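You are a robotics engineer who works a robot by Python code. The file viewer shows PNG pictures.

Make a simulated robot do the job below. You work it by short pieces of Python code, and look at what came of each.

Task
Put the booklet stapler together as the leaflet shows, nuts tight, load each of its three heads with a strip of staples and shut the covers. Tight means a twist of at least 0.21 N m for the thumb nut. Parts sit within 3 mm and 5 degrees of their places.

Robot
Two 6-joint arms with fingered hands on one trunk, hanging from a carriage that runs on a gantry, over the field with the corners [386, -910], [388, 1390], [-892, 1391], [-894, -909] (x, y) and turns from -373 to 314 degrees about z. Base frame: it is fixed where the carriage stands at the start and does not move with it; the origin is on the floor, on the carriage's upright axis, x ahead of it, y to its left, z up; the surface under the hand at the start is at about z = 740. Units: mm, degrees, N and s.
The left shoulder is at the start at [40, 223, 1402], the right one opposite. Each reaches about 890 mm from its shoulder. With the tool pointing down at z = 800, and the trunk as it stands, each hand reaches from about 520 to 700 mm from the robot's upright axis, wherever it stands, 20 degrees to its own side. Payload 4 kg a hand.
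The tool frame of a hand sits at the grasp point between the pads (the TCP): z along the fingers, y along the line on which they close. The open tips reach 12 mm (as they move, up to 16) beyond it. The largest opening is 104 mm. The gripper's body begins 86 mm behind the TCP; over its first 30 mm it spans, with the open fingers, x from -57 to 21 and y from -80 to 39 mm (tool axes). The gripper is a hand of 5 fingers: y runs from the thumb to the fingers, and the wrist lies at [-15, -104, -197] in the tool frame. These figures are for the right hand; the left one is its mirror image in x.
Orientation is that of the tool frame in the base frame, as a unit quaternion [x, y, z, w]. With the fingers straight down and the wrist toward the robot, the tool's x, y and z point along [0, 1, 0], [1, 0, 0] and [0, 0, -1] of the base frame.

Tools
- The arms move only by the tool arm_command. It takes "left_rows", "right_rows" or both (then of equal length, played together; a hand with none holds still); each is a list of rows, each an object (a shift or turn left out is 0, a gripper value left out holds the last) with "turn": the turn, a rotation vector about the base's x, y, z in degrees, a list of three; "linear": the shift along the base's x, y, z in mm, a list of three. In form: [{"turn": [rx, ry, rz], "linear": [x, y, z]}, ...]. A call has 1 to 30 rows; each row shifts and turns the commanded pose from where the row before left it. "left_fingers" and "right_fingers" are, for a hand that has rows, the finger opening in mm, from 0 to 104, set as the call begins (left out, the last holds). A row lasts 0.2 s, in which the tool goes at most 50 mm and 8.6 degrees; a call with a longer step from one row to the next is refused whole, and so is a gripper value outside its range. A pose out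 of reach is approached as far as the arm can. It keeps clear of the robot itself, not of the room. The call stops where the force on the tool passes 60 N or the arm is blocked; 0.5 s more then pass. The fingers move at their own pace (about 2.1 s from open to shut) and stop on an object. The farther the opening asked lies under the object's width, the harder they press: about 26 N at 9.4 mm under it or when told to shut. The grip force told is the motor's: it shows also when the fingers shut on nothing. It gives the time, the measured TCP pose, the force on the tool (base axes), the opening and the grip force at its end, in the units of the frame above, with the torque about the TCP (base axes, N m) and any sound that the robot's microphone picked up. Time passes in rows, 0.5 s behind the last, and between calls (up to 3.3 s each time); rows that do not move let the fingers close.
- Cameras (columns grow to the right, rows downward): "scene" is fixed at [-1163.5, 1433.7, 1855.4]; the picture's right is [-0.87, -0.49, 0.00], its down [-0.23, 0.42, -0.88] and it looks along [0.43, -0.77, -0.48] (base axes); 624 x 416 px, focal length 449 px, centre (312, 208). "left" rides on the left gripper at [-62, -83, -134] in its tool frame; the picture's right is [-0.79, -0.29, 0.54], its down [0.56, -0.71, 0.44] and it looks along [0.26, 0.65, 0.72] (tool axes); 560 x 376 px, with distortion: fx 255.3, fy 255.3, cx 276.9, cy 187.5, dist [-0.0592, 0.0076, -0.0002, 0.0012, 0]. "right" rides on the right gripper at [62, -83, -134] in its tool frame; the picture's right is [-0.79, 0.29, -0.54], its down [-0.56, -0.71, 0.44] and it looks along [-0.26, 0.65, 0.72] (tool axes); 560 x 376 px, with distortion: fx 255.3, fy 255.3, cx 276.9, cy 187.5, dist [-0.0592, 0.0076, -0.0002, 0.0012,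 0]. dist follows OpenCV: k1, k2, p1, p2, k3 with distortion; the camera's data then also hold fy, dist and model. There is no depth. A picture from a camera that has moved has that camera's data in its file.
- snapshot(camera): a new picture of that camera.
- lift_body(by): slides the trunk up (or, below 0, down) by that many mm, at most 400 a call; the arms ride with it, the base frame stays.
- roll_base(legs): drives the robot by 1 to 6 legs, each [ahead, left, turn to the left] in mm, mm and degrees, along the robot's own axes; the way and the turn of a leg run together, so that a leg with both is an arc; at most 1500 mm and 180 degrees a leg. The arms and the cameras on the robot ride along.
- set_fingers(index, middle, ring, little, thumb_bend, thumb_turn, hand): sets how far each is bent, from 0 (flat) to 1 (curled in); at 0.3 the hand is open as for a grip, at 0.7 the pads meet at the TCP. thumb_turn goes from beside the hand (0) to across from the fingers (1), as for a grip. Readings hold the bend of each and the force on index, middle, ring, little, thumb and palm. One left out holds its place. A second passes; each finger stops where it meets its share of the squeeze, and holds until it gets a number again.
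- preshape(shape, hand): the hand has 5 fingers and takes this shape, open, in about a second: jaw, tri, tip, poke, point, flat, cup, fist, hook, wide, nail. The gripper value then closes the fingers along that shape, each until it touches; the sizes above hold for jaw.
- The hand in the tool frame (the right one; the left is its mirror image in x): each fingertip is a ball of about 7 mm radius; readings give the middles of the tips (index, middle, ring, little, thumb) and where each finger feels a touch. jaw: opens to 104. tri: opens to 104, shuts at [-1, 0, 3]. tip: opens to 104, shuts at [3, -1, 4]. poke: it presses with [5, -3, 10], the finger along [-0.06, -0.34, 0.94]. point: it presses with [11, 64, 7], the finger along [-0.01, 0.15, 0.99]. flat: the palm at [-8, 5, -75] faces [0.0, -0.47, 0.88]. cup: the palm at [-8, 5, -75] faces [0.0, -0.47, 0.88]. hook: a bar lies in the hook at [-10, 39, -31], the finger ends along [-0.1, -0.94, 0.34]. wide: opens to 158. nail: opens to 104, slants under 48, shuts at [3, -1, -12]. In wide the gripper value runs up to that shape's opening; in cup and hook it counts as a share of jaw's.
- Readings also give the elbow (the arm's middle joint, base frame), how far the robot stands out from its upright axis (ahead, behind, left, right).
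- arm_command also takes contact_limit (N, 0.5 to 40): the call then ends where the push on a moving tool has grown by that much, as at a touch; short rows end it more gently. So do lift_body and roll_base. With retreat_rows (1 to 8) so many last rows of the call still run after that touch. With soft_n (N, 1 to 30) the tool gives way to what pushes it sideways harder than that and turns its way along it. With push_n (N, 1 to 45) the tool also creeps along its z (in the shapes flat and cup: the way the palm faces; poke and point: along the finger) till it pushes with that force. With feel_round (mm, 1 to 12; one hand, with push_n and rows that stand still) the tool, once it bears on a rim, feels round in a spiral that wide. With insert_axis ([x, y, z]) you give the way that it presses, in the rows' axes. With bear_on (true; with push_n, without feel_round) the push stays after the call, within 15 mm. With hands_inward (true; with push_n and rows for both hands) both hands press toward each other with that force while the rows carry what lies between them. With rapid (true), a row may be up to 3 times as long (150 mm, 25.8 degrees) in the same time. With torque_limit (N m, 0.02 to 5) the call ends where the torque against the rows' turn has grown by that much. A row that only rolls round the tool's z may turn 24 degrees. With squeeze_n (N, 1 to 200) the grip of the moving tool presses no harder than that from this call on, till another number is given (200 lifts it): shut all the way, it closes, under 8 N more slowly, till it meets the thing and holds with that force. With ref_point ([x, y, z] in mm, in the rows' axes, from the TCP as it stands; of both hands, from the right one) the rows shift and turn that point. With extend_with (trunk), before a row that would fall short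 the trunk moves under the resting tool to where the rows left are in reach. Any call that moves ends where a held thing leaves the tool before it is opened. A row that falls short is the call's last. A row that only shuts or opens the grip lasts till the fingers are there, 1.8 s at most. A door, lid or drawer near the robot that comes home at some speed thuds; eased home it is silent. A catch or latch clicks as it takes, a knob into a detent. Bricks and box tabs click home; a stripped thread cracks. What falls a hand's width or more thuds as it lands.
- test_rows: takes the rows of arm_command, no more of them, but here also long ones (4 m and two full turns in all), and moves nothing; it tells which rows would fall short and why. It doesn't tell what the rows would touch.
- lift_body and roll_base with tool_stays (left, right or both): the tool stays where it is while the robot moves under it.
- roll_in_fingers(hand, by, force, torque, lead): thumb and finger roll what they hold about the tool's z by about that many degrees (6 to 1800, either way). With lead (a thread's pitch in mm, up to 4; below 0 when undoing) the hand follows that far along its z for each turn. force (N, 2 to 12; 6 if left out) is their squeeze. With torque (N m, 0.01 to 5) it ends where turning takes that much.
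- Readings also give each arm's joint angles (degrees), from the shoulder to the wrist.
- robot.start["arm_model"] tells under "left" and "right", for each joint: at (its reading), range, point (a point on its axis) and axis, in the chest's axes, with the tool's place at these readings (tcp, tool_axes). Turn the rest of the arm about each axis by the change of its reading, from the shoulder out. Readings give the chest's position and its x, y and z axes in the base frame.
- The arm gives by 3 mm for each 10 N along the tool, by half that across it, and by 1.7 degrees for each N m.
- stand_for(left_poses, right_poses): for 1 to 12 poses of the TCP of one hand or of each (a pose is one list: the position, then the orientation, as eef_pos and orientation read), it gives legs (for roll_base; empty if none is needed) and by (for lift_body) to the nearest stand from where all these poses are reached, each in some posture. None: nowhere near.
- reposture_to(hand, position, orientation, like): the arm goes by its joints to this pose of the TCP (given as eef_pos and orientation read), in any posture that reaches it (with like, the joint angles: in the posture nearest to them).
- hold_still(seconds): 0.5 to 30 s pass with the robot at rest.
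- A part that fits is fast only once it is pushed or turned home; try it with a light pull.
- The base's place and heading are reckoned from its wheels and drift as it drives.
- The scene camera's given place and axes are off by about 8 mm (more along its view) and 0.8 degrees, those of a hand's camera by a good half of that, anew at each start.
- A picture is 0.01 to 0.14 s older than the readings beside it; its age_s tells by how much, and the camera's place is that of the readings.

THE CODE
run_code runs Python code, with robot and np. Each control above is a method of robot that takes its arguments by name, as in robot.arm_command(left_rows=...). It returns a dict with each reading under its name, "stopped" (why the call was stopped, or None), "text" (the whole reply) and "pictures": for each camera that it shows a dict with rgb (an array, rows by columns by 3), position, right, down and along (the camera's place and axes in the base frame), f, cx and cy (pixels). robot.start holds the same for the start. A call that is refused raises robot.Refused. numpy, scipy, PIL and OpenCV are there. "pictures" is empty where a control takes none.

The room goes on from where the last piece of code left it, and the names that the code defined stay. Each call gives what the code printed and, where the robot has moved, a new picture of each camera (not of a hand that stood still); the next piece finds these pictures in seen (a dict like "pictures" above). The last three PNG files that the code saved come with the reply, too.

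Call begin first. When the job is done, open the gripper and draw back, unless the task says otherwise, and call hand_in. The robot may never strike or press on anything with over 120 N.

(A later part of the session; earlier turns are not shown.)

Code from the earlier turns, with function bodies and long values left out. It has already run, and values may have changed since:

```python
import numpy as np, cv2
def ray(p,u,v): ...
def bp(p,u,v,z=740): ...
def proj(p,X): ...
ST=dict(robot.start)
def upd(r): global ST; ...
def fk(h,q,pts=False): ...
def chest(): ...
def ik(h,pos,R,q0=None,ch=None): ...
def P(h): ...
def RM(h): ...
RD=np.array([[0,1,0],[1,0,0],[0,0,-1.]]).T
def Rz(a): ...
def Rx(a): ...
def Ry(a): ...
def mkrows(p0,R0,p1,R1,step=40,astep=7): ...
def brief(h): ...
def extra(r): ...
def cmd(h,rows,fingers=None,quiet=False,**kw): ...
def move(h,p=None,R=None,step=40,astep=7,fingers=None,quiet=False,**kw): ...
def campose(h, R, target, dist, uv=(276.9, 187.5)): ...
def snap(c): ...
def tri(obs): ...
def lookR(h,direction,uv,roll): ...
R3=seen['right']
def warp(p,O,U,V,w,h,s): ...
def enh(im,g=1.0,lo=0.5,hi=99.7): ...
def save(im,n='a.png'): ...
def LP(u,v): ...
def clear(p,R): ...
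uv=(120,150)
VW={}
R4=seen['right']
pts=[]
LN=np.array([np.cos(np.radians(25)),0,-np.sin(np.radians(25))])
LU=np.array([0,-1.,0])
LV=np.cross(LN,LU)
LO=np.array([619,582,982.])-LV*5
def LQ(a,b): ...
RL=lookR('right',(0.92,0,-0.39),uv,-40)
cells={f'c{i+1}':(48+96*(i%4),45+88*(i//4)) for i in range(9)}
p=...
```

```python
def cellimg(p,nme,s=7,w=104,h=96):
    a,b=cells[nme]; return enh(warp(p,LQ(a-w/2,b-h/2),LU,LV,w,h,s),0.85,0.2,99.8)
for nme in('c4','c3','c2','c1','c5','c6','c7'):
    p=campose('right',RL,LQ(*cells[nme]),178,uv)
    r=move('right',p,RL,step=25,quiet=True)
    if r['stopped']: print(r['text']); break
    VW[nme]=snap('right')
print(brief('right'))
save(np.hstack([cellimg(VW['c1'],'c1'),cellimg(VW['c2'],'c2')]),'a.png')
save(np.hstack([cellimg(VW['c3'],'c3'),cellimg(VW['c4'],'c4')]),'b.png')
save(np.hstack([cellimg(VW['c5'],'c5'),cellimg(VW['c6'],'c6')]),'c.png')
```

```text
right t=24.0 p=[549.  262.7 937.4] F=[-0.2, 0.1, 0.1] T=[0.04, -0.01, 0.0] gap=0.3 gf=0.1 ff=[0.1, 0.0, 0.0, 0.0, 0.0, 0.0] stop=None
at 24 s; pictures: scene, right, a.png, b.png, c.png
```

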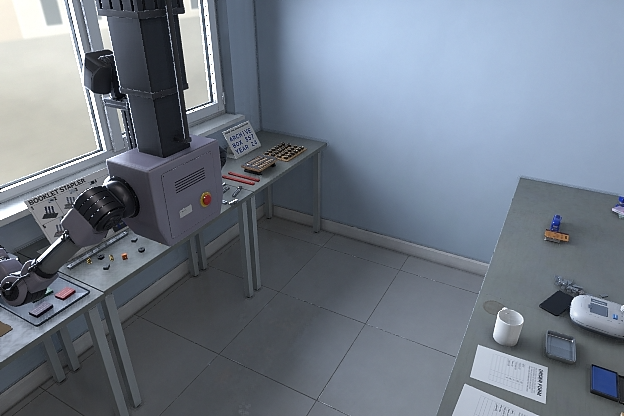

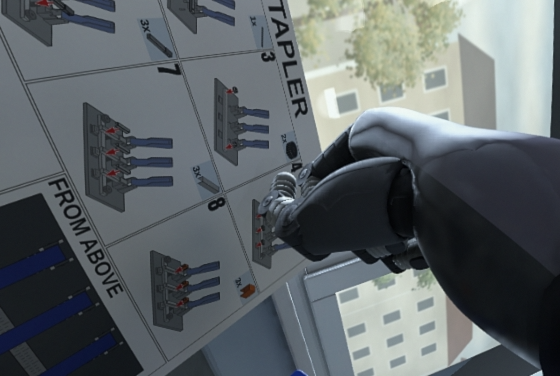

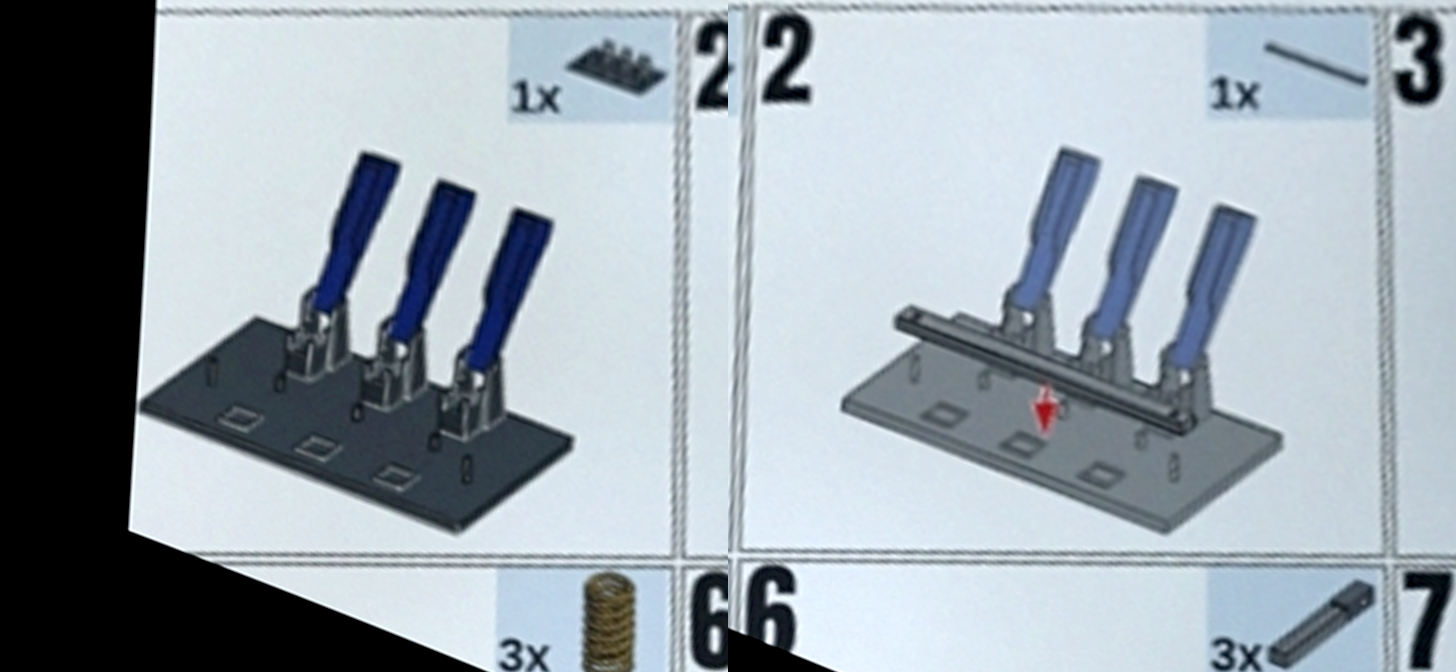

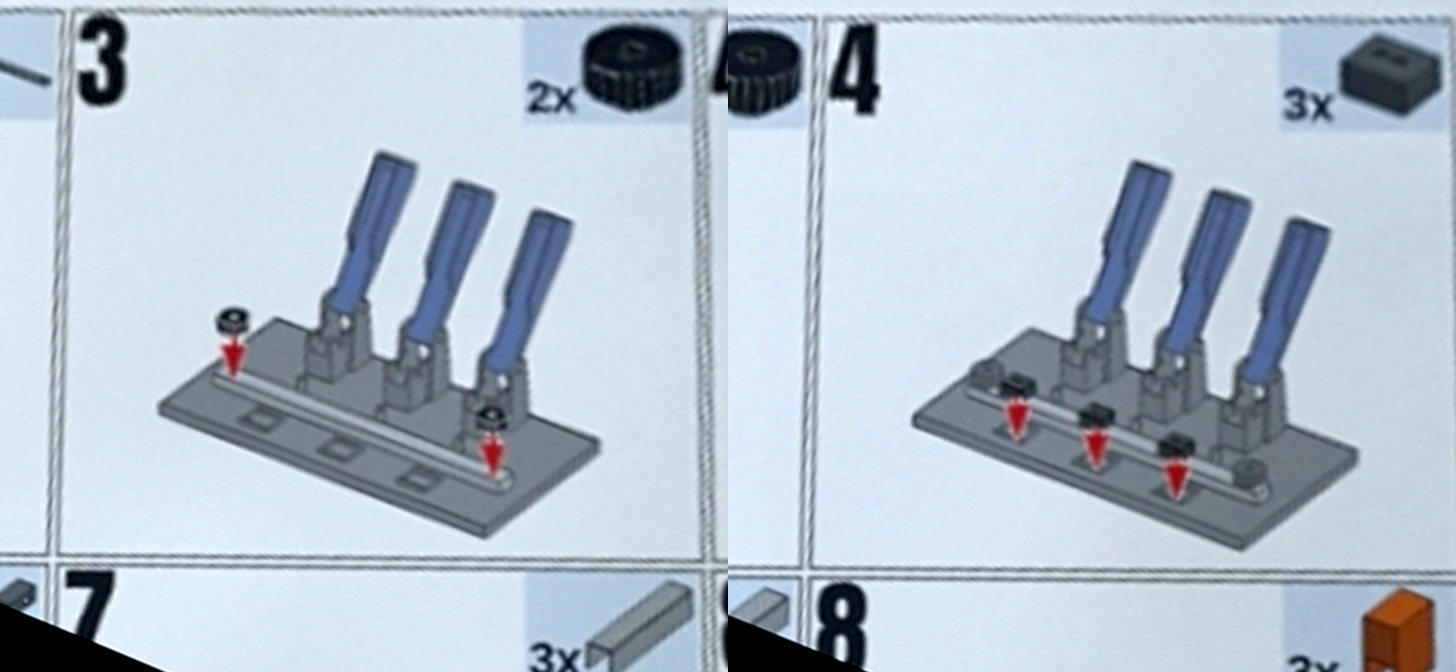

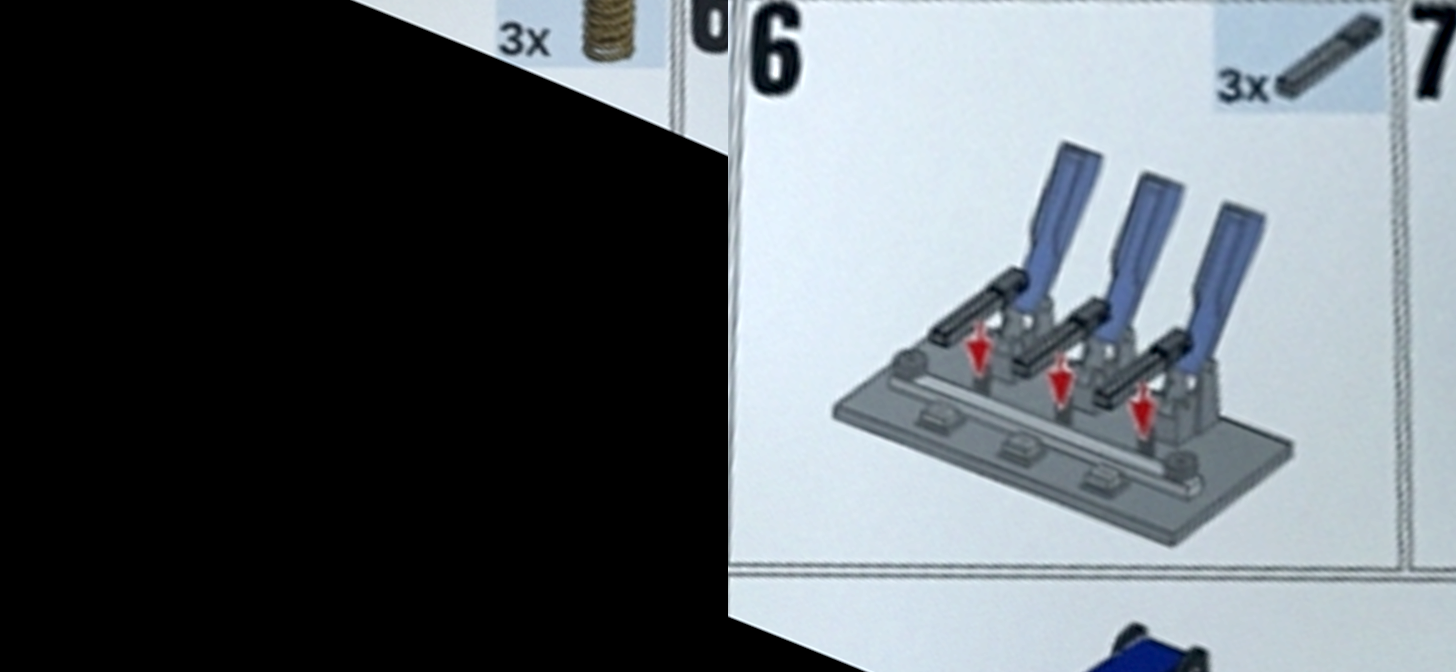

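```python
for k,v in VW.items(): print(k,v['position'],v['along']*100)
save(VW['c5']['rgb'],'a.png')
save(np.hstack([cellimg(VW['c7'],'c7'),cellimg(VW['c7'],'c8')]),'b.png')
```

```text
c4 [ 437.7  243.7 1014.5] [ 95.2 -29.3   8.1]
c3 [ 439.8  343.3 1015.6] [ 95.1 -29.7   8.3]
c2 [ 438.   439.9 1014.6] [ 95.4 -28.8   8.2]
c1 [ 437.3  481.2 1014.6] [ 95.4 -28.9   8.3]
c5 [ 437.5  481.3 1014.7] [ 95.4 -28.8   8.3]
c6 [399.2 436.1 936.5] [ 95.5 -28.6   8.3]
c7 [400.5 342.6 934.9] [ 95.3 -29.5   7.6]
at 24 s; pictures: a.png, b.png
```

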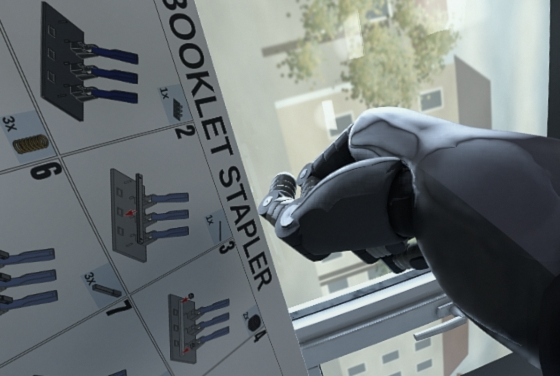

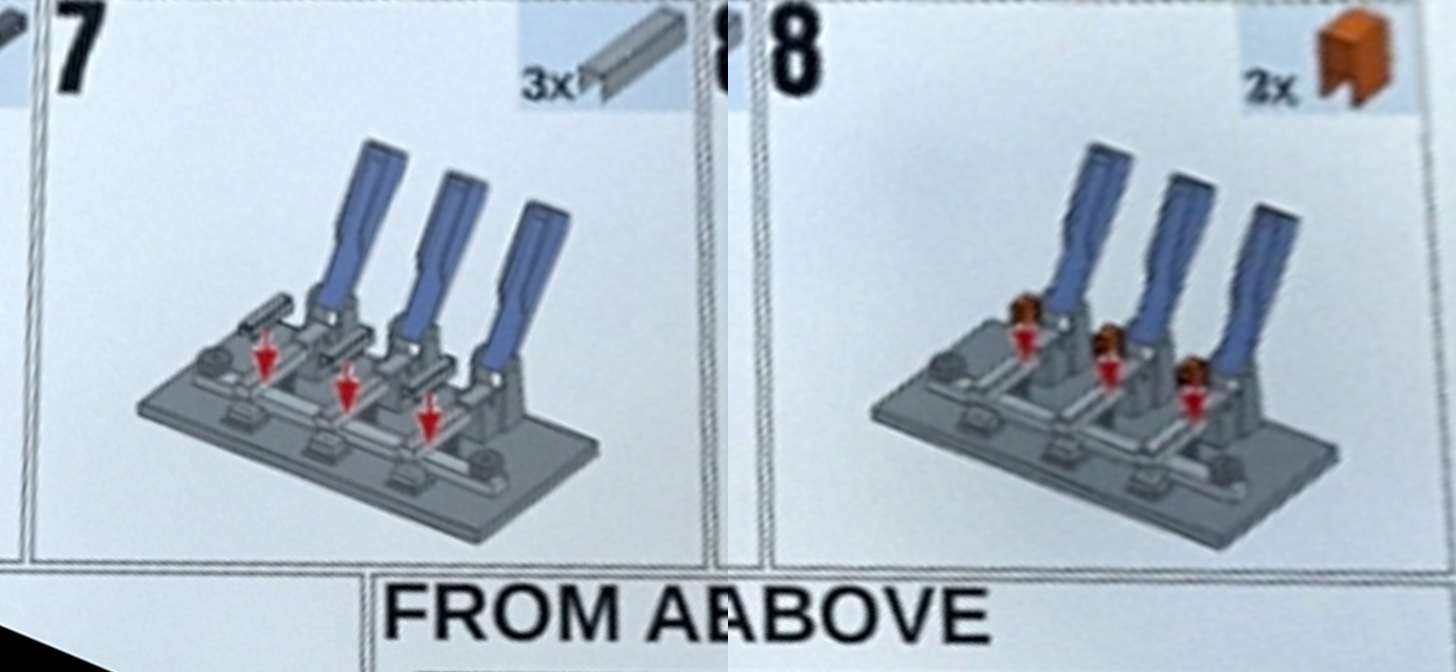

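```python
move('right',P('right')+[-25,0,10],RL)
r=upd(robot.roll_base(legs=[[0,130,0]])); print(extra(r))
RL2=lookR('right',(0.86,0,-0.51),uv,-35)
for nme,d,R_ in(('c5',185,RL),('c9',200,RL2),('cf',200,RL2)):
    p=campose('right',R_,LQ(*cells[nme]),d,uv); print(clear(p,R_))
    r=move('right',p,R_,step=25)
    if r['stopped']: print(r['text']); break
    VW[nme]=snap('right')
save(np.hstack([cellimg(VW['c5'],'c5'),cellimg(VW['c9'],'c9')]),'a.png')
save(cellimg(VW['cf'],'cf',9,155,100),'b.png')
save(cellimg(VW['cf'],'ca',9,155,100),'c.png')
```

```text
right t=24.6 p=[523.  263.5 947.3] F=[0.5, -0.4, 0.5] T=[0.03, 0.04, 0.04] gap=0.3 gf=0.1 ff=[0.0, 0.0, 0.0, 0.0, 0.0, 0.1] stop=None err [-1.   0.8 -0.1] 0.2 right joints allow a turn about the tool's z of: [0.0, 0.0]

(35, 904)
right t=27.4 p=[541.9 454.9 942.1] F=[-0.6, -0.3, 0.2] T=[-0.03, 0.03, 0.01] gap=0.3 gf=0.0 ff=[0.1, 0.0, 0.0, 0.0, 0.1, 0.0] stop=None err [-1.3  1.3 -0.1] 0.3 right joints allow a turn about the tool's z of: [0.0, 0.0]
(40, 837)
right t=28.6 p=[501.  450.3 866. ] F=[0.8, -0.9, -0.5] T=[-0.03, -0.02, 0.0] gap=0.3 gf=0.0 ff=[0.0, 0.1, 0.0, 0.0, 0.1, 0.0] stop=None err [ 0.3  0.7 -1.5] 0.2 right joints allow a turn about the tool's z of: [0.0, 0.0]
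(40, 837)
right t=30.1 p=[499.8 328.3 867.7] F=[0.7, 0.4, -0.4] T=[-0.01, -0.02, 0.0] gap=0.3 gf=0.1 ff=[0.1, 0.1, 0.1, 0.0, 0.0, 0.0] stop=None err [-0.9 -1.3  0.2] 0.6 right joints allow a turn about the tool's z of: [0.0, -190.0]
at 30 s; pictures: scene, right, left, a.png, b.png, c.png
```

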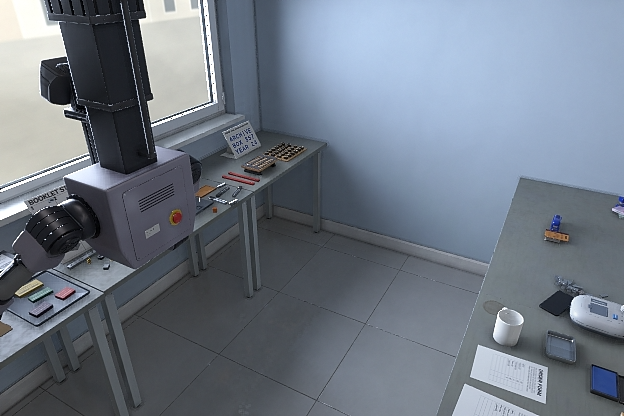

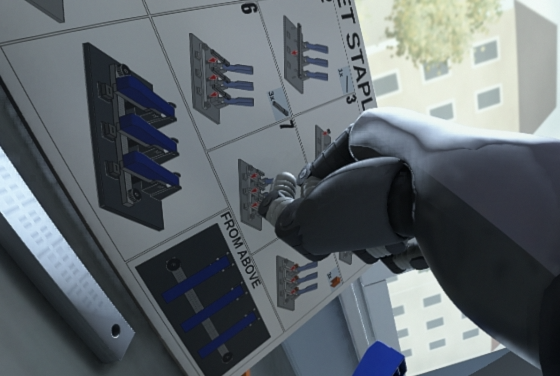

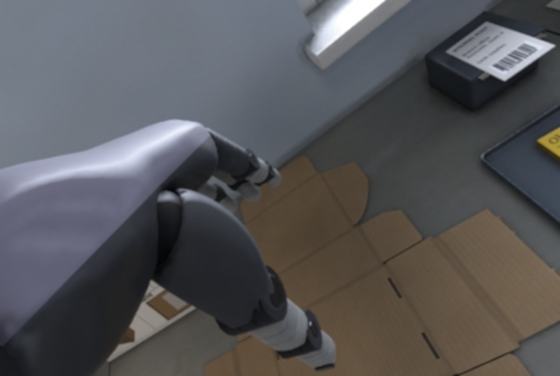

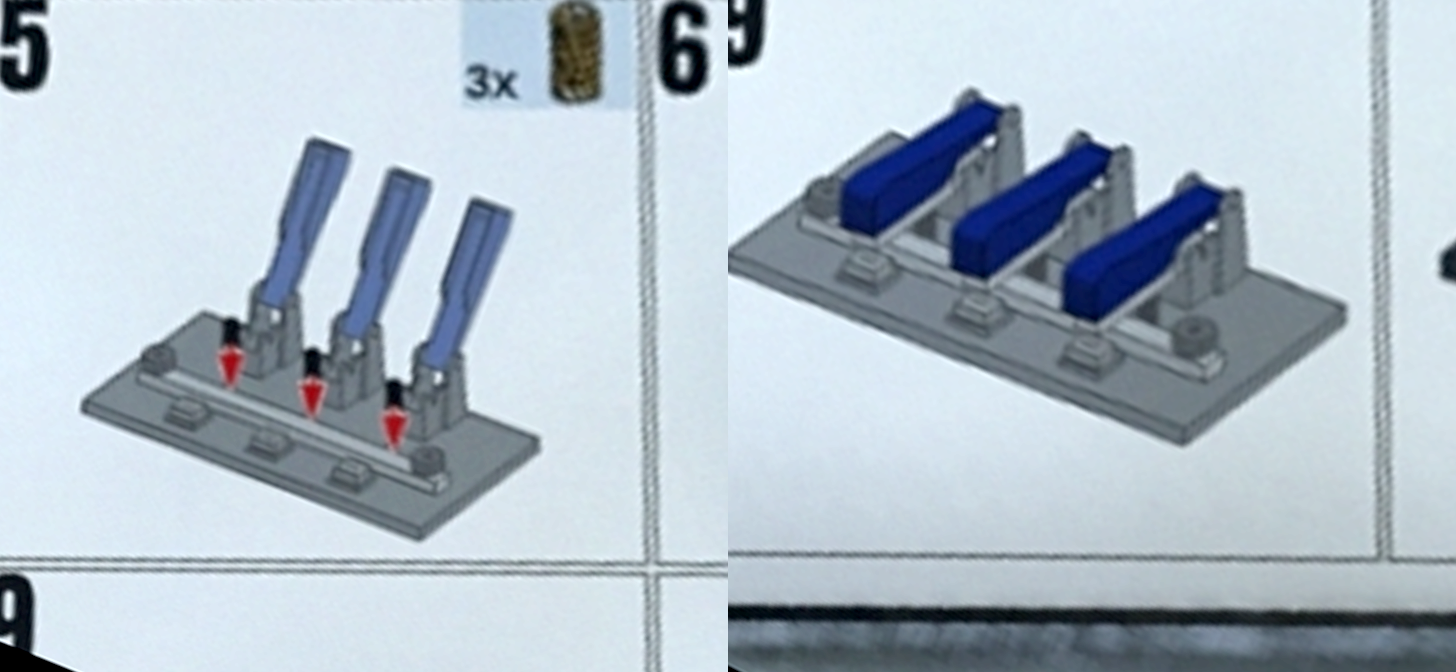

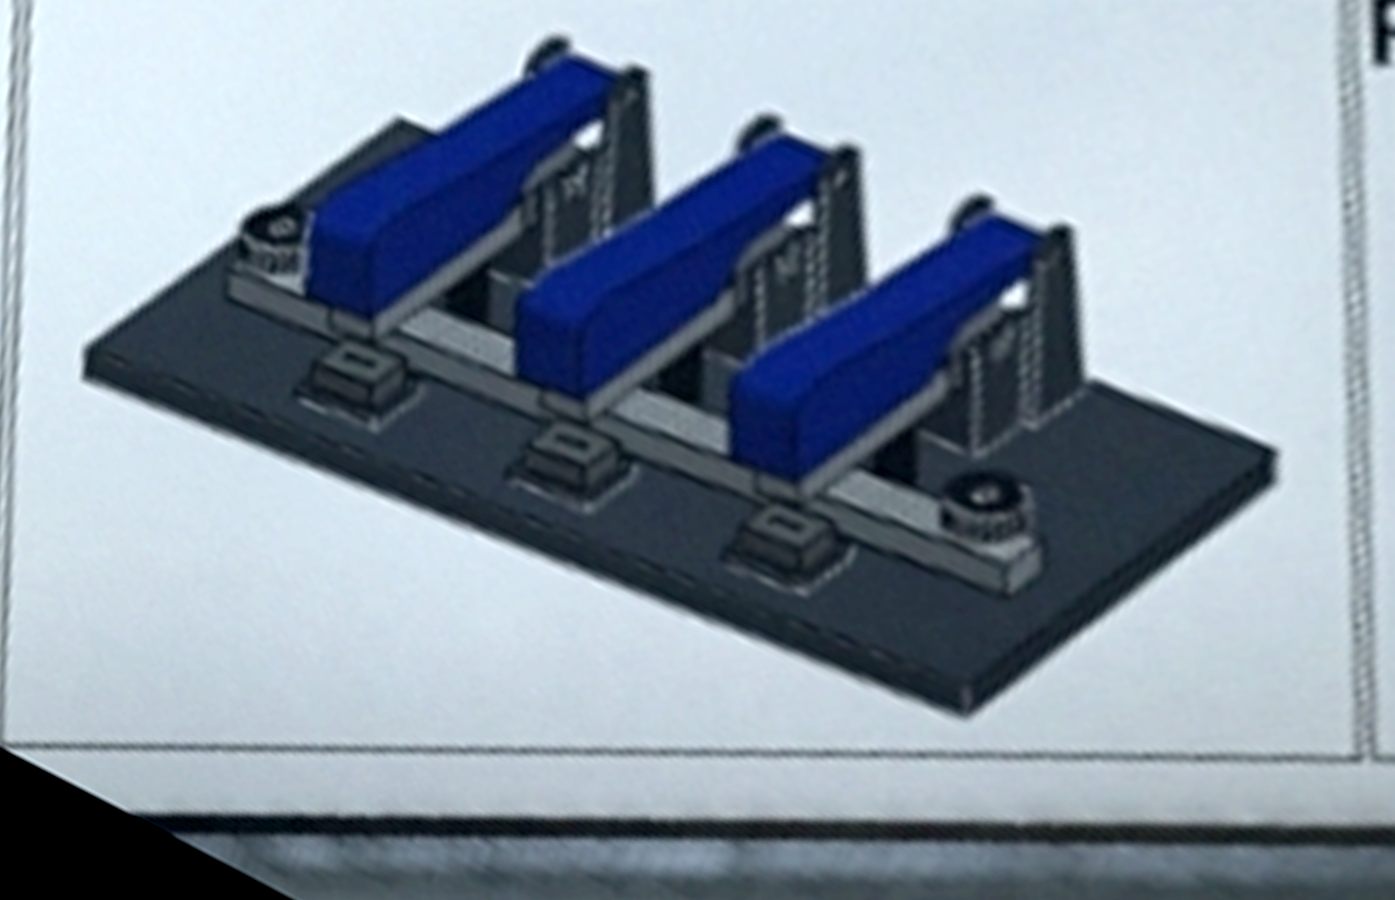

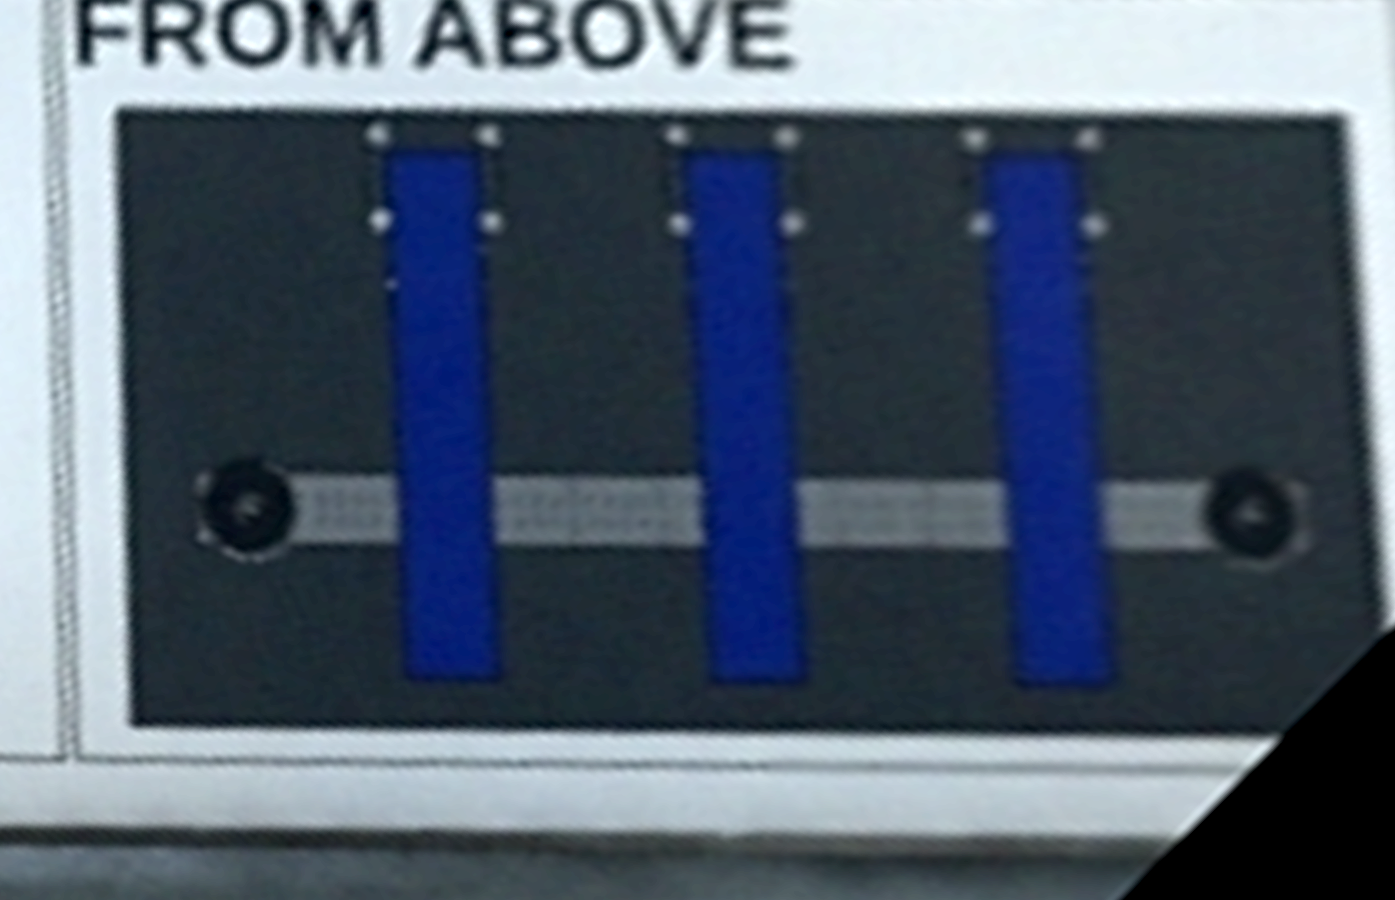

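```python
move('right',[380,330,960],RL2)
move('right',[300,330,960],RD)
def margin(q,h='right'):
    return min(q[1]+14,q[3]-15,138-q[3],110-abs(q[5]),abs(q[5])-12,160-abs(q[4]),168-abs(q[6]))
tasks=[((455,450,750),0),((405,540,750),30),((345,520,750),30),((280,260,750),0),((380,40,760),0),((380,180,760),0),((380,-100,760),0),((380,120,790),90),((380,-40,790),90),((380,-40,900),90),((320,120,760),90),((340,-250,750),30),((280,-260,750),30),((570,-130,750),30),((250,-76,750),30),((380,40,950),0),((455,450,950),0)]
res=[]
for hd in(0,15,30,45):
  for sx in(-250,-150,-50):
    for sy in(0,150,300,450):
      for cz in(1200,1330):
        C=Rz(hd); c=np.array([sx,sy,cz])-C@np.array([40,-223,0]); ms=[]
        for p,yaw in tasks:
            q,e=ik('right',p,Rz(yaw)@RD,q0=[10,20,0,90,10,-70,0],ch=(c,C)); ms.append(margin(q) if e<1 else -e)
        res.append((sum(min(m,10) for m in ms),min(ms),hd,sx,sy,cz,np.round(ms)))
res.sort(key=lambda a:-a[0])
for a in res[:8]: print(a)
```

```text
right t=31.5 p=[382.1 330.4 962.4] F=[-0.6, 0.2, 0.6] T=[-0.01, 0.01, 0.03] gap=0.3 gf=0.1 ff=[0.0, 0.1, 0.1, 0.0, 0.0, 0.0] stop=None err [2.1 0.4 2.4] 0.2 right joints allow a turn about the tool's z of: [180.0, -100.0]
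right t=33.5 p=[298.3 331.2 959.3] F=[-0.4, 0.4, 0.7] T=[0.01, 0.02, 0.01] gap=0.3 gf=0.2 ff=[0.0, 0.1, 0.1, 0.0, 0.0, 0.0] stop=None err [-1.7  1.2 -0.7] 0.4 right joints allow a turn about the tool's z of: [80.0, -90.0]
(np.float64(-31.682229559579312), np.float64(-66.47070927966959), 30, -50, 150, 1330, array([  5.,  -1.,  -5.,   9.,  28.,  29.,   8.,  40.,  36.,  30.,  48.,  -9.,  14., -66.,  -1., -41.,  -0.]))
(np.float64(-60.535503645537176), np.float64(-85.49398777339856), 30, -150, 150, 1200, array([  9.,   4.,  -0.,  18.,  42.,  38.,  13.,  23.,  16.,  14.,  34.,   5.,   1., -85., -50., -31.,   8.]))
(np.float64(-62.96893748709965), np.float64(-55.05642449351963), 30, -50, 0, 1330, array([-44., -55., -15.,  -8.,  27.,   9.,  30.,  32.,  40.,  39.,  34.,   2.,  -5., -19.,  14.,  15.,  -9.]))
(np.float64(-76.2181923439204), np.float64(-86.61014166983662), 15, -150, 150, 1200, array([ -5., -16., -46.,  -0.,  43.,  20.,  41.,  10.,   9.,  -1.,  15.,   7.,  39., -87.,  -5.,  17.,  -3.]))
(np.float64(-81.77302050710361), np.float64(-54.9511530925091), 45, -50, 0, 1330, array([-44., -55., -14.,   5.,  40.,  22.,  24.,  48.,  37., -17.,  44.,  -1.,  -6., -18.,   4.,  -1.,   6.]))
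(np.float64(-120.5303912894248), np.float64(-53.628344601052014), 30, -150, 0, 1200, array([-48., -54.,  -7.,  -3.,  37.,  15.,  41.,  19.,  23.,  18.,  23.,   4., -35., -41.,  -8.,   8.,  -7.]))
(np.float64(-134.64099903908098), np.float64(-97.92826508899857), 45, -50, 150, 1330, array([ 17.,  11.,   8.,  21.,  22.,  41.,  -4.,  37.,  31., -27.,  28., -16.,  -6., -66., -15., -98.,  17.]))
(np.float64(-135.55718115713387), np.float64(-67.35768002844786), 15, -50, 150, 1330, array([ -7., -31., -63.,  -3.,  35.,  15.,  22.,  24.,  23.,  23.,  29.,  -7.,  24., -67.,   6.,  15., -53.]))
at 34 s; pictures: scene, right
```

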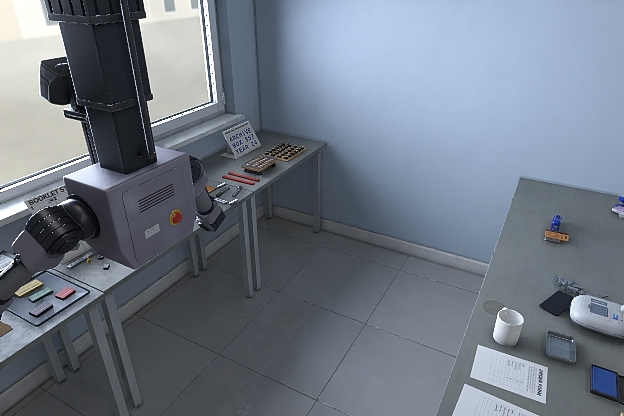

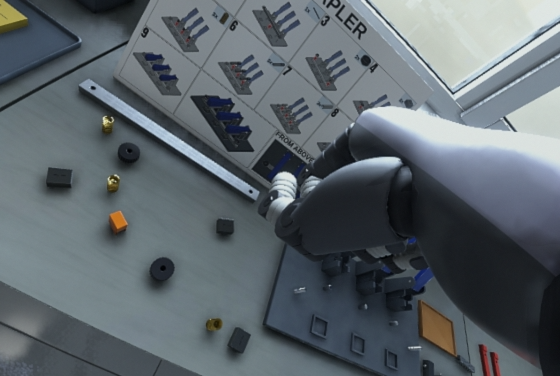

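```python
R5=seen['right']
for n_,(u,v) in dict(railL=(90,89),railR=(252,193),spr1=(107,126),spr2=(113,185),spr3=(214,325),nut1=(129,152),nut2=(162,268),anv1=(60,177),anv2=(226,226),anv3=(239,340),org=(118,220),stud=(297,291),pock1=(319,326),pock2=(358,343),pock3=(391,359)).items(): print(n_,bp(R5,u,v,750))
tasks=[((465,440,750),0),((415,530,750),30),((415,530,750),60),((335,520,750),30),((335,520,750),-10),((270,240,750),0),((270,240,750),60),((380,40,760),0),((380,180,760),0),((380,-100,760),0),((380,-100,760),30),((380,-100,760),60),((400,120,790),90),((400,-40,790),90),((400,-40,900),90),((320,120,760),0),((380,40,900),0),((455,450,900),0),((280,350,750),30)]
res=[]
for hd in(15,25,35):
  for sx in(-200,-150,-100):
    for sy in(150,225,300):
      for cz in(1180,1260,1340):
        C=Rz(hd); c=np.array([sx,sy,cz])-C@np.array([40,-223,0]); ms=[]
        for p,yaw in tasks:
            q,e=ik('right',p,Rz(yaw)@RD,q0=[10,20,0,90,10,-70,0],ch=(c,C)); ms.append(margin(q) if e<1 else -e)
        res.append((round(sum(min(m,12) for m in ms)),round(min(ms)),hd,sx,sy,cz,np.round(ms),c))
res.sort(key=lambda a:-a[0])
for a in res[:6]: print(a)
```

```text
railL [466.3 594.5 750. ]
railR [477.5 307.4 750. ]
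spr1 [430.1 538.4 750. ]
spr2 [361.4 476.9 750. ]
spr3 [271.8 277.  750. ]
nut1 [414.7 492.5 750. ]
nut2 [302.5 368.3 750. ]
anv1 [335.1 526.7 750. ]
anv2 [398.2 321.1 750. ]
anv3 [268.8 237.8 750. ]
org [326.5 444.3 750. ]
stud [366.4 171.7 750. ]
pock1 [334.1 116.3 750. ]
pock2 [339.7  28.4 750. ]
pock3 [342.  -57.9 750. ]
(124, -20, 25, -150, 150, 1180, array([  5.,  -0.,   5.,  -7., -20.,  15.,  24.,  39.,  33.,  23.,  28.,  37.,  15.,  11.,   2.,  26.,  25.,   2.,   6.]), array([-280.5,  335.2, 1180. ]))
(112, -51, 35, -100, 150, 1260, array([ 12.,   7.,  12.,   1.,  -4.,  21.,  26.,  32.,  40.,   2.,   4.,  39.,  35.,  27.,  36.,  30., -51.,  10.,  14.]), array([-260.7,  309.7, 1260. ]))
(94, -51, 35, -150, 150, 1180, array([ 15.,  10.,  15.,   4.,  -1.,  23.,  23.,  35.,  36., -18.,  -4.,  37.,  24.,  14.,  11.,  25., -51.,  13.,  19.]), array([-310.7,  309.7, 1180. ]))
(91, -32, 25, -100, 150, 1260, array([  3.,  -2.,   3.,  -9., -32.,  11.,  27.,  40.,  29.,  19.,  20.,  41.,  24.,  20.,  18.,  30.,  -4.,  -1.,   3.]), array([-230.5,  335.2, 1260. ]))
(80, -23, 35, -150, 150, 1260, array([ -2.,   3., -11.,   5.,   1.,  26.,  35.,  34.,  40.,  13.,  21.,  -5.,  27., -21.,  14.,  38., -23.,  14.,  18.]), array([-310.7,  309.7, 1260. ]))
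(76, -21, 25, -150, 150, 1260, array([ -2.,   1., -11.,  -4.,  -8.,  15.,  35.,  41.,  30.,  26.,  33.,  -5.,  22., -21.,   8.,  38.,  32.,   3.,   8.]), array([-280.5,  335.2, 1260. ]))
at 34 s; pictures: none, as the robot has not moved
```

```python
r=upd(robot.roll_base(legs=[[-97,-362,0],[0,0,30]])); print(extra(r),ST['robot x, y, heading'],ST['chest position'],ST['chest axes'])
r=upd(robot.lift_body(by=-55,tool_stays='both')); print(extra(r),ST['chest position'],P('left'),P('right'),ST['right_elbow'])
Z=[dict(linear=[0,0,0])]
for sh in('tri','tip','nail'):
    r=upd(robot.preshape(shape=sh,hand='right')); print(sh,ST['right_finger_gap'],ST['right_fingertips'],ST['right_bend'])
    for g in(40,25,12):
        cmd('right',Z,g,quiet=True); print('  ',g,ST['right_finger_gap'],ST['right_fingertips'],ST['right_bend'])
        VW[sh+str(g)]=snap('right')
save(np.vstack([np.hstack([VW[sh+str(g)]['rgb'][100:330,150:420] for g in(40,25,12)]) for sh in('tri','tip','nail')]))
```

```text
[-279.0, 336.8, 28.7] [-277.3, 339.7, 1272.5] [[0.8771, 0.4804, 0.0], [-0.4804, 0.8771, -0.0001], [-0.0001, 0.0001, 1.0]]
 [-278.2, 339.6, 1220.0] [  36.8  997.8 1033. ] [317.4 250.4 959. ] [40.7, 43.7, 946.9]
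tri 96.1 [[11.3, 55.6, 4.6], [-9.3, 53.2, 5.4], [-26.1, -6.3, -56.1], [-41.9, -9.4, -62.8], [3.3, -55.1, 2.6]] [0.32, 0.34, 0.95, 0.97, 0.34, 0.96]
   40 39.8 [[8.3, 27.2, 3.9], [-10.1, 26.7, 3.4], [-25.2, -6.5, -54.9], [-42.2, -10.3, -62.0], [0.1, -28.1, 3.4]] [0.54, 0.55, 0.95, 0.96, 0.54, 1.0]
   25 23.0 [[6.6, 17.7, 4.3], [-10.1, 19.0, 3.9], [-25.4, -8.0, -55.9], [-42.2, -10.3, -62.0], [-0.2, -19.0, 3.6]] [0.62, 0.61, 0.95, 0.96, 0.61, 1.0]
   12 11.6 [[5.7, 8.0, 1.8], [-9.7, 7.2, 0.9], [-26.0, -6.5, -60.3], [-42.1, -9.8, -66.9], [0.1, -3.7, -1.3]] [0.71, 0.71, 0.98, 0.99, 0.65, 1.0]
tip 95.5 [[10.3, 52.6, 4.6], [-10.6, -4.2, -44.7], [-26.7, -6.9, -55.0], [-41.9, -11.0, -62.4], [-0.9, -58.7, 1.4]] [0.33, 0.92, 0.95, 0.96, 0.35, 0.98]
   40 40.4 [[7.7, 25.9, 3.4], [-10.4, -4.1, -46.7], [-26.7, -6.9, -55.0], [-41.8, -9.9, -60.5], [0.1, -27.9, 2.8]] [0.55, 0.93, 0.95, 0.96, 0.54, 1.0]
   25 25.6 [[6.4, 17.8, 3.9], [-10.4, -4.1, -46.7], [-26.7, -6.9, -55.0], [-42.1, -9.2, -61.6], [0.0, -19.6, 3.9]] [0.61, 0.93, 0.95, 0.96, 0.6, 1.0]
   12 12.3 [[7.1, 11.9, 3.9], [-10.4, -4.1, -46.7], [-26.7, -6.9, -55.0], [-42.1, -9.2, -61.6], [-0.2, -14.1, 2.8]] [0.66, 0.93, 0.95, 0.96, 0.65, 1.0]
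nail 99.8 [[10.6, 57.1, 3.4], [-10.4, -4.1, -46.7], [-26.7, -6.9, -55.0], [-42.1, -9.2, -61.6], [-0.1, -58.8, 2.0]] [0.32, 0.93, 0.95, 0.96, 0.3, 0.98]
   40 40.5 [[7.9, 26.2, -12.0], [-10.4, -4.1, -46.7], [-26.7, -6.9, -55.0], [-42.1, -9.2, -61.6], [0.1, -27.9, -12.3]] [0.65, 0.93, 0.95, 0.96, 0.4, 1.0]
   25 25.8 [[8.2, 19.3, -11.8], [-10.4, -4.1, -46.7], [-26.7, -6.9, -55.0], [-42.6, -9.0, -62.0], [0.6, -21.8, -13.6]] [0.71, 0.93, 0.95, 0.96, 0.5, 1.0]
   12 11.7 [[7.1, 12.4, -12.3], [-10.4, -4.1, -46.7], [-26.7, -6.9, -55.0], [-42.6, -9.0, -62.0], [-0.8, -13.8, -13.2]] [0.74, 0.93, 0.95, 0.96, 0.5, 1.0]
at 56 s; pictures: scene, right, left, a.png
```

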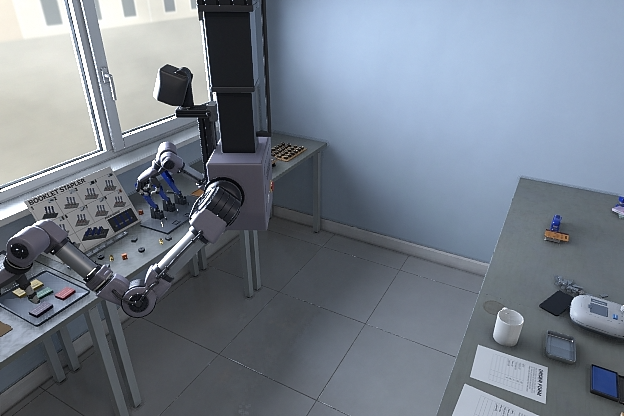

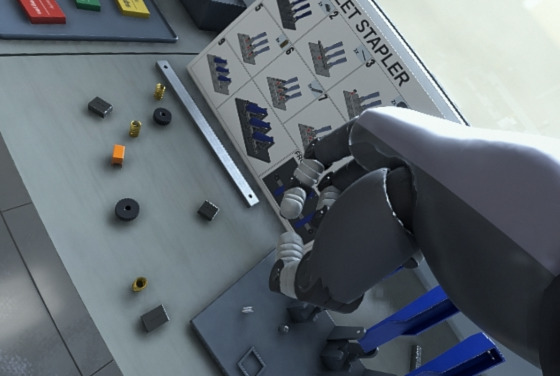

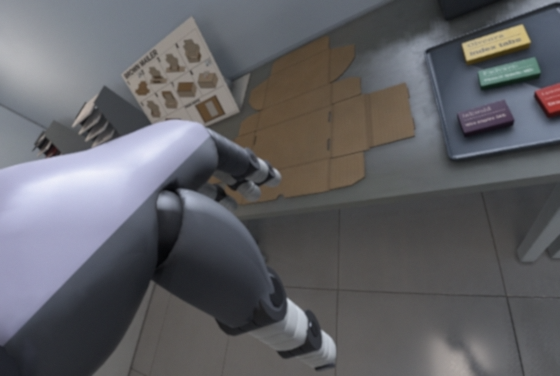

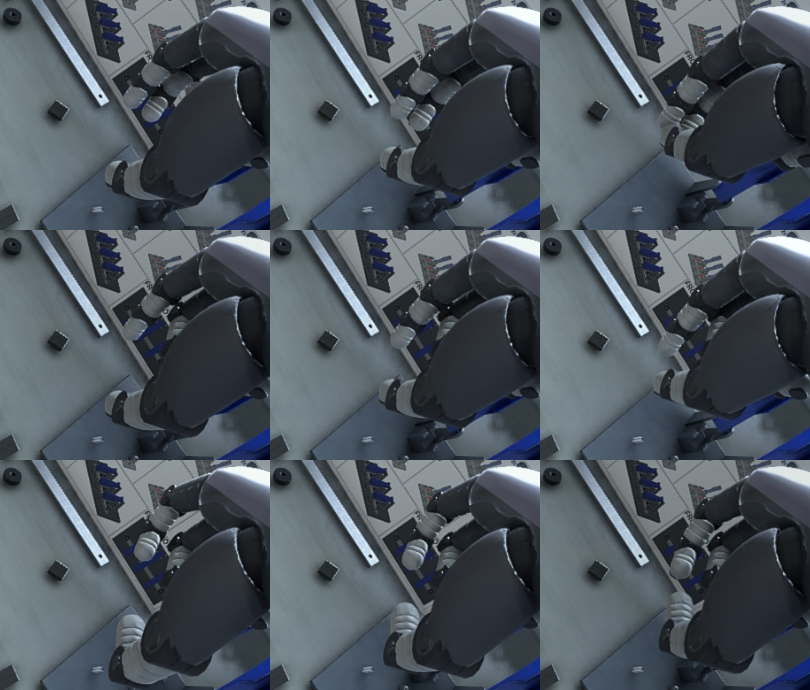

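```python
r=upd(robot.preshape(shape='tip',hand='right')); cmd('right',Z,25,quiet=True)
def ok(p,R,h='right'):
    q,e=ik(h,p,R); return e<1 and margin(q)>-2,q,round(e,1)
views=[((380,400,860),30,0,0),((340,330,830),0,0,0),((400,300,830),-15,0,0),((380,430,840),60,0,0),((400,380,840),90,0,0),((380,360,880),30,0,20),((330,380,860),30,-20,0),((400,400,850),30,0,-20),((380,330,850),45,20,0),((320,260,830),60,0,0),((400,440,830),20,0,0),((330,200,860),10,0,0)]
CV=[]
for p,yaw,rx,ry in views:
    R=Rx(rx)@Ry(ry)@Rz(yaw)@RD; o=ok(p,R); print(p,yaw,rx,ry,o)
    if not o[0]: continue
    r=move('right',p,R,step=30,quiet=True)
    if r['stopped']: print(r['text']); break
    upd(robot.hold_still(seconds=0.6))
    CV.append(snap('right')); print('   ',P('right'),extra(r))
def sheet(ims,n=3,s=1):
    ims=list(ims)
    while len(ims)%n: ims.append(np.zeros_like(ims[0]))
    im=np.vstack([np.hstack(ims[i:i+n]) for i in range(0,len(ims),n)])
    return cv2.resize(im,None,fx=s,fy=s,interpolation=cv2.INTER_CUBIC) if s!=1 else im
save(sheet([c['rgb'][:,:400] for c in CV],4))
```

```text
(380, 400, 860) 30 0 0 (np.True_, array([ 26.6,  -0.8,   0. ,  94.3,  -0. , -83.8,  -1.2]), np.float64(0.0))
    [380.8 399.6 859.5] right joints allow a turn about the tool's z of: [140.0, -110.0]
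(340, 330, 830) 0 0 0 (np.True_, array([ 15.2,  -2.7,   0. , 102.2, -19.5, -84. ,  24.9]), np.float64(0.0))
    [341.6 330.2 830.4] right joints allow a turn about the tool's z of: [80.0, -120.0]
(400, 300, 830) -15 0 0 (np.True_, array([ 23. ,   2.9,   0. ,  89. , -21.8, -84. ,  40.1]), np.float64(0.0))
    [398.7 300.5 830.7] right joints allow a turn about the tool's z of: [90.0, -160.0]
(380, 430, 840) 60 0 0 (np.True_, array([ 30.8,   3.2,   0. ,  86.4,  21.5, -84.8, -27.8]), np.float64(0.0))
    [381.3 428.8 838.7] right joints allow a turn about the tool's z of: [150.0, -70.0]
(400, 380, 840) 90 0 0 (np.True_, array([ 38.8,  14.2,   0. ,  73.2,  45.3, -94.3, -57.7]), np.float64(0.0))
    [397.1 380.  841.3] right joints allow a turn about the tool's z of: [190.0, -40.0]
(380, 360, 880) 30 0 20 (np.True_, array([  36.1,    9.6,    0. ,   86. ,   18.8, -102.3,    4.9]), np.float64(0.0))
    [380.7 361.9 881.4] right joints allow a turn about the tool's z of: [90.0, -80.0]
(330, 380, 860) 30 -20 0 (np.True_, array([ 24.8, -12. ,   0. ,  95.1, -26. , -91.1, -11.9]), np.float64(0.0))
    [331.6 379.  859.1] right joints allow a turn about the tool's z of: [0.0, -60.0]
(400, 400, 850) 30 0 -20 (np.True_, array([ 17.8,  -4.2,   0. ,  96.2, -10.8, -59.3,  -4.9]), np.float64(0.0))
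    [401.1 400.3 849.6] right joints allow a turn about the tool's z of: [30.0, -170.0]
(380, 330, 850) 45 20 0 (np.True_, array([ 12.9,  27.3,   0. , 101.7,  49.4, -64.3,  -5.9]), np.float64(0.0))
    [378.2 328.7 848.3] right joints allow a turn about the tool's z of: [120.0, -90.0]
(320, 260, 830) 60 0 0 (np.True_, array([  5.3,  33.8,   0. , 112. ,  48.2, -77.9, -17. ]), np.float64(0.0))
    [320.8 261.3 830.8] right joints allow a turn about the tool's z of: [130.0, -60.0]
(400, 440, 830) 20 0 0 (np.True_, array([ 30.4,  -6.5,   0. ,  80.2, -12.2, -74.1,   9.6]), np.float64(0.0))
    [397.5 440.4 830.7] right joints allow a turn about the tool's z of: [100.0, -100.0]
(330, 200, 860) 10 0 0 (np.True_, array([  0.4,  31.6,   0. , 119.8,  14.9, -84.3,  31.8]), np.float64(0.0))
    [331.7 199.7 859.4] right joints allow a turn about the tool's z of: [70.0, -110.0]
at 88 s; pictures: scene, right, a.png
```

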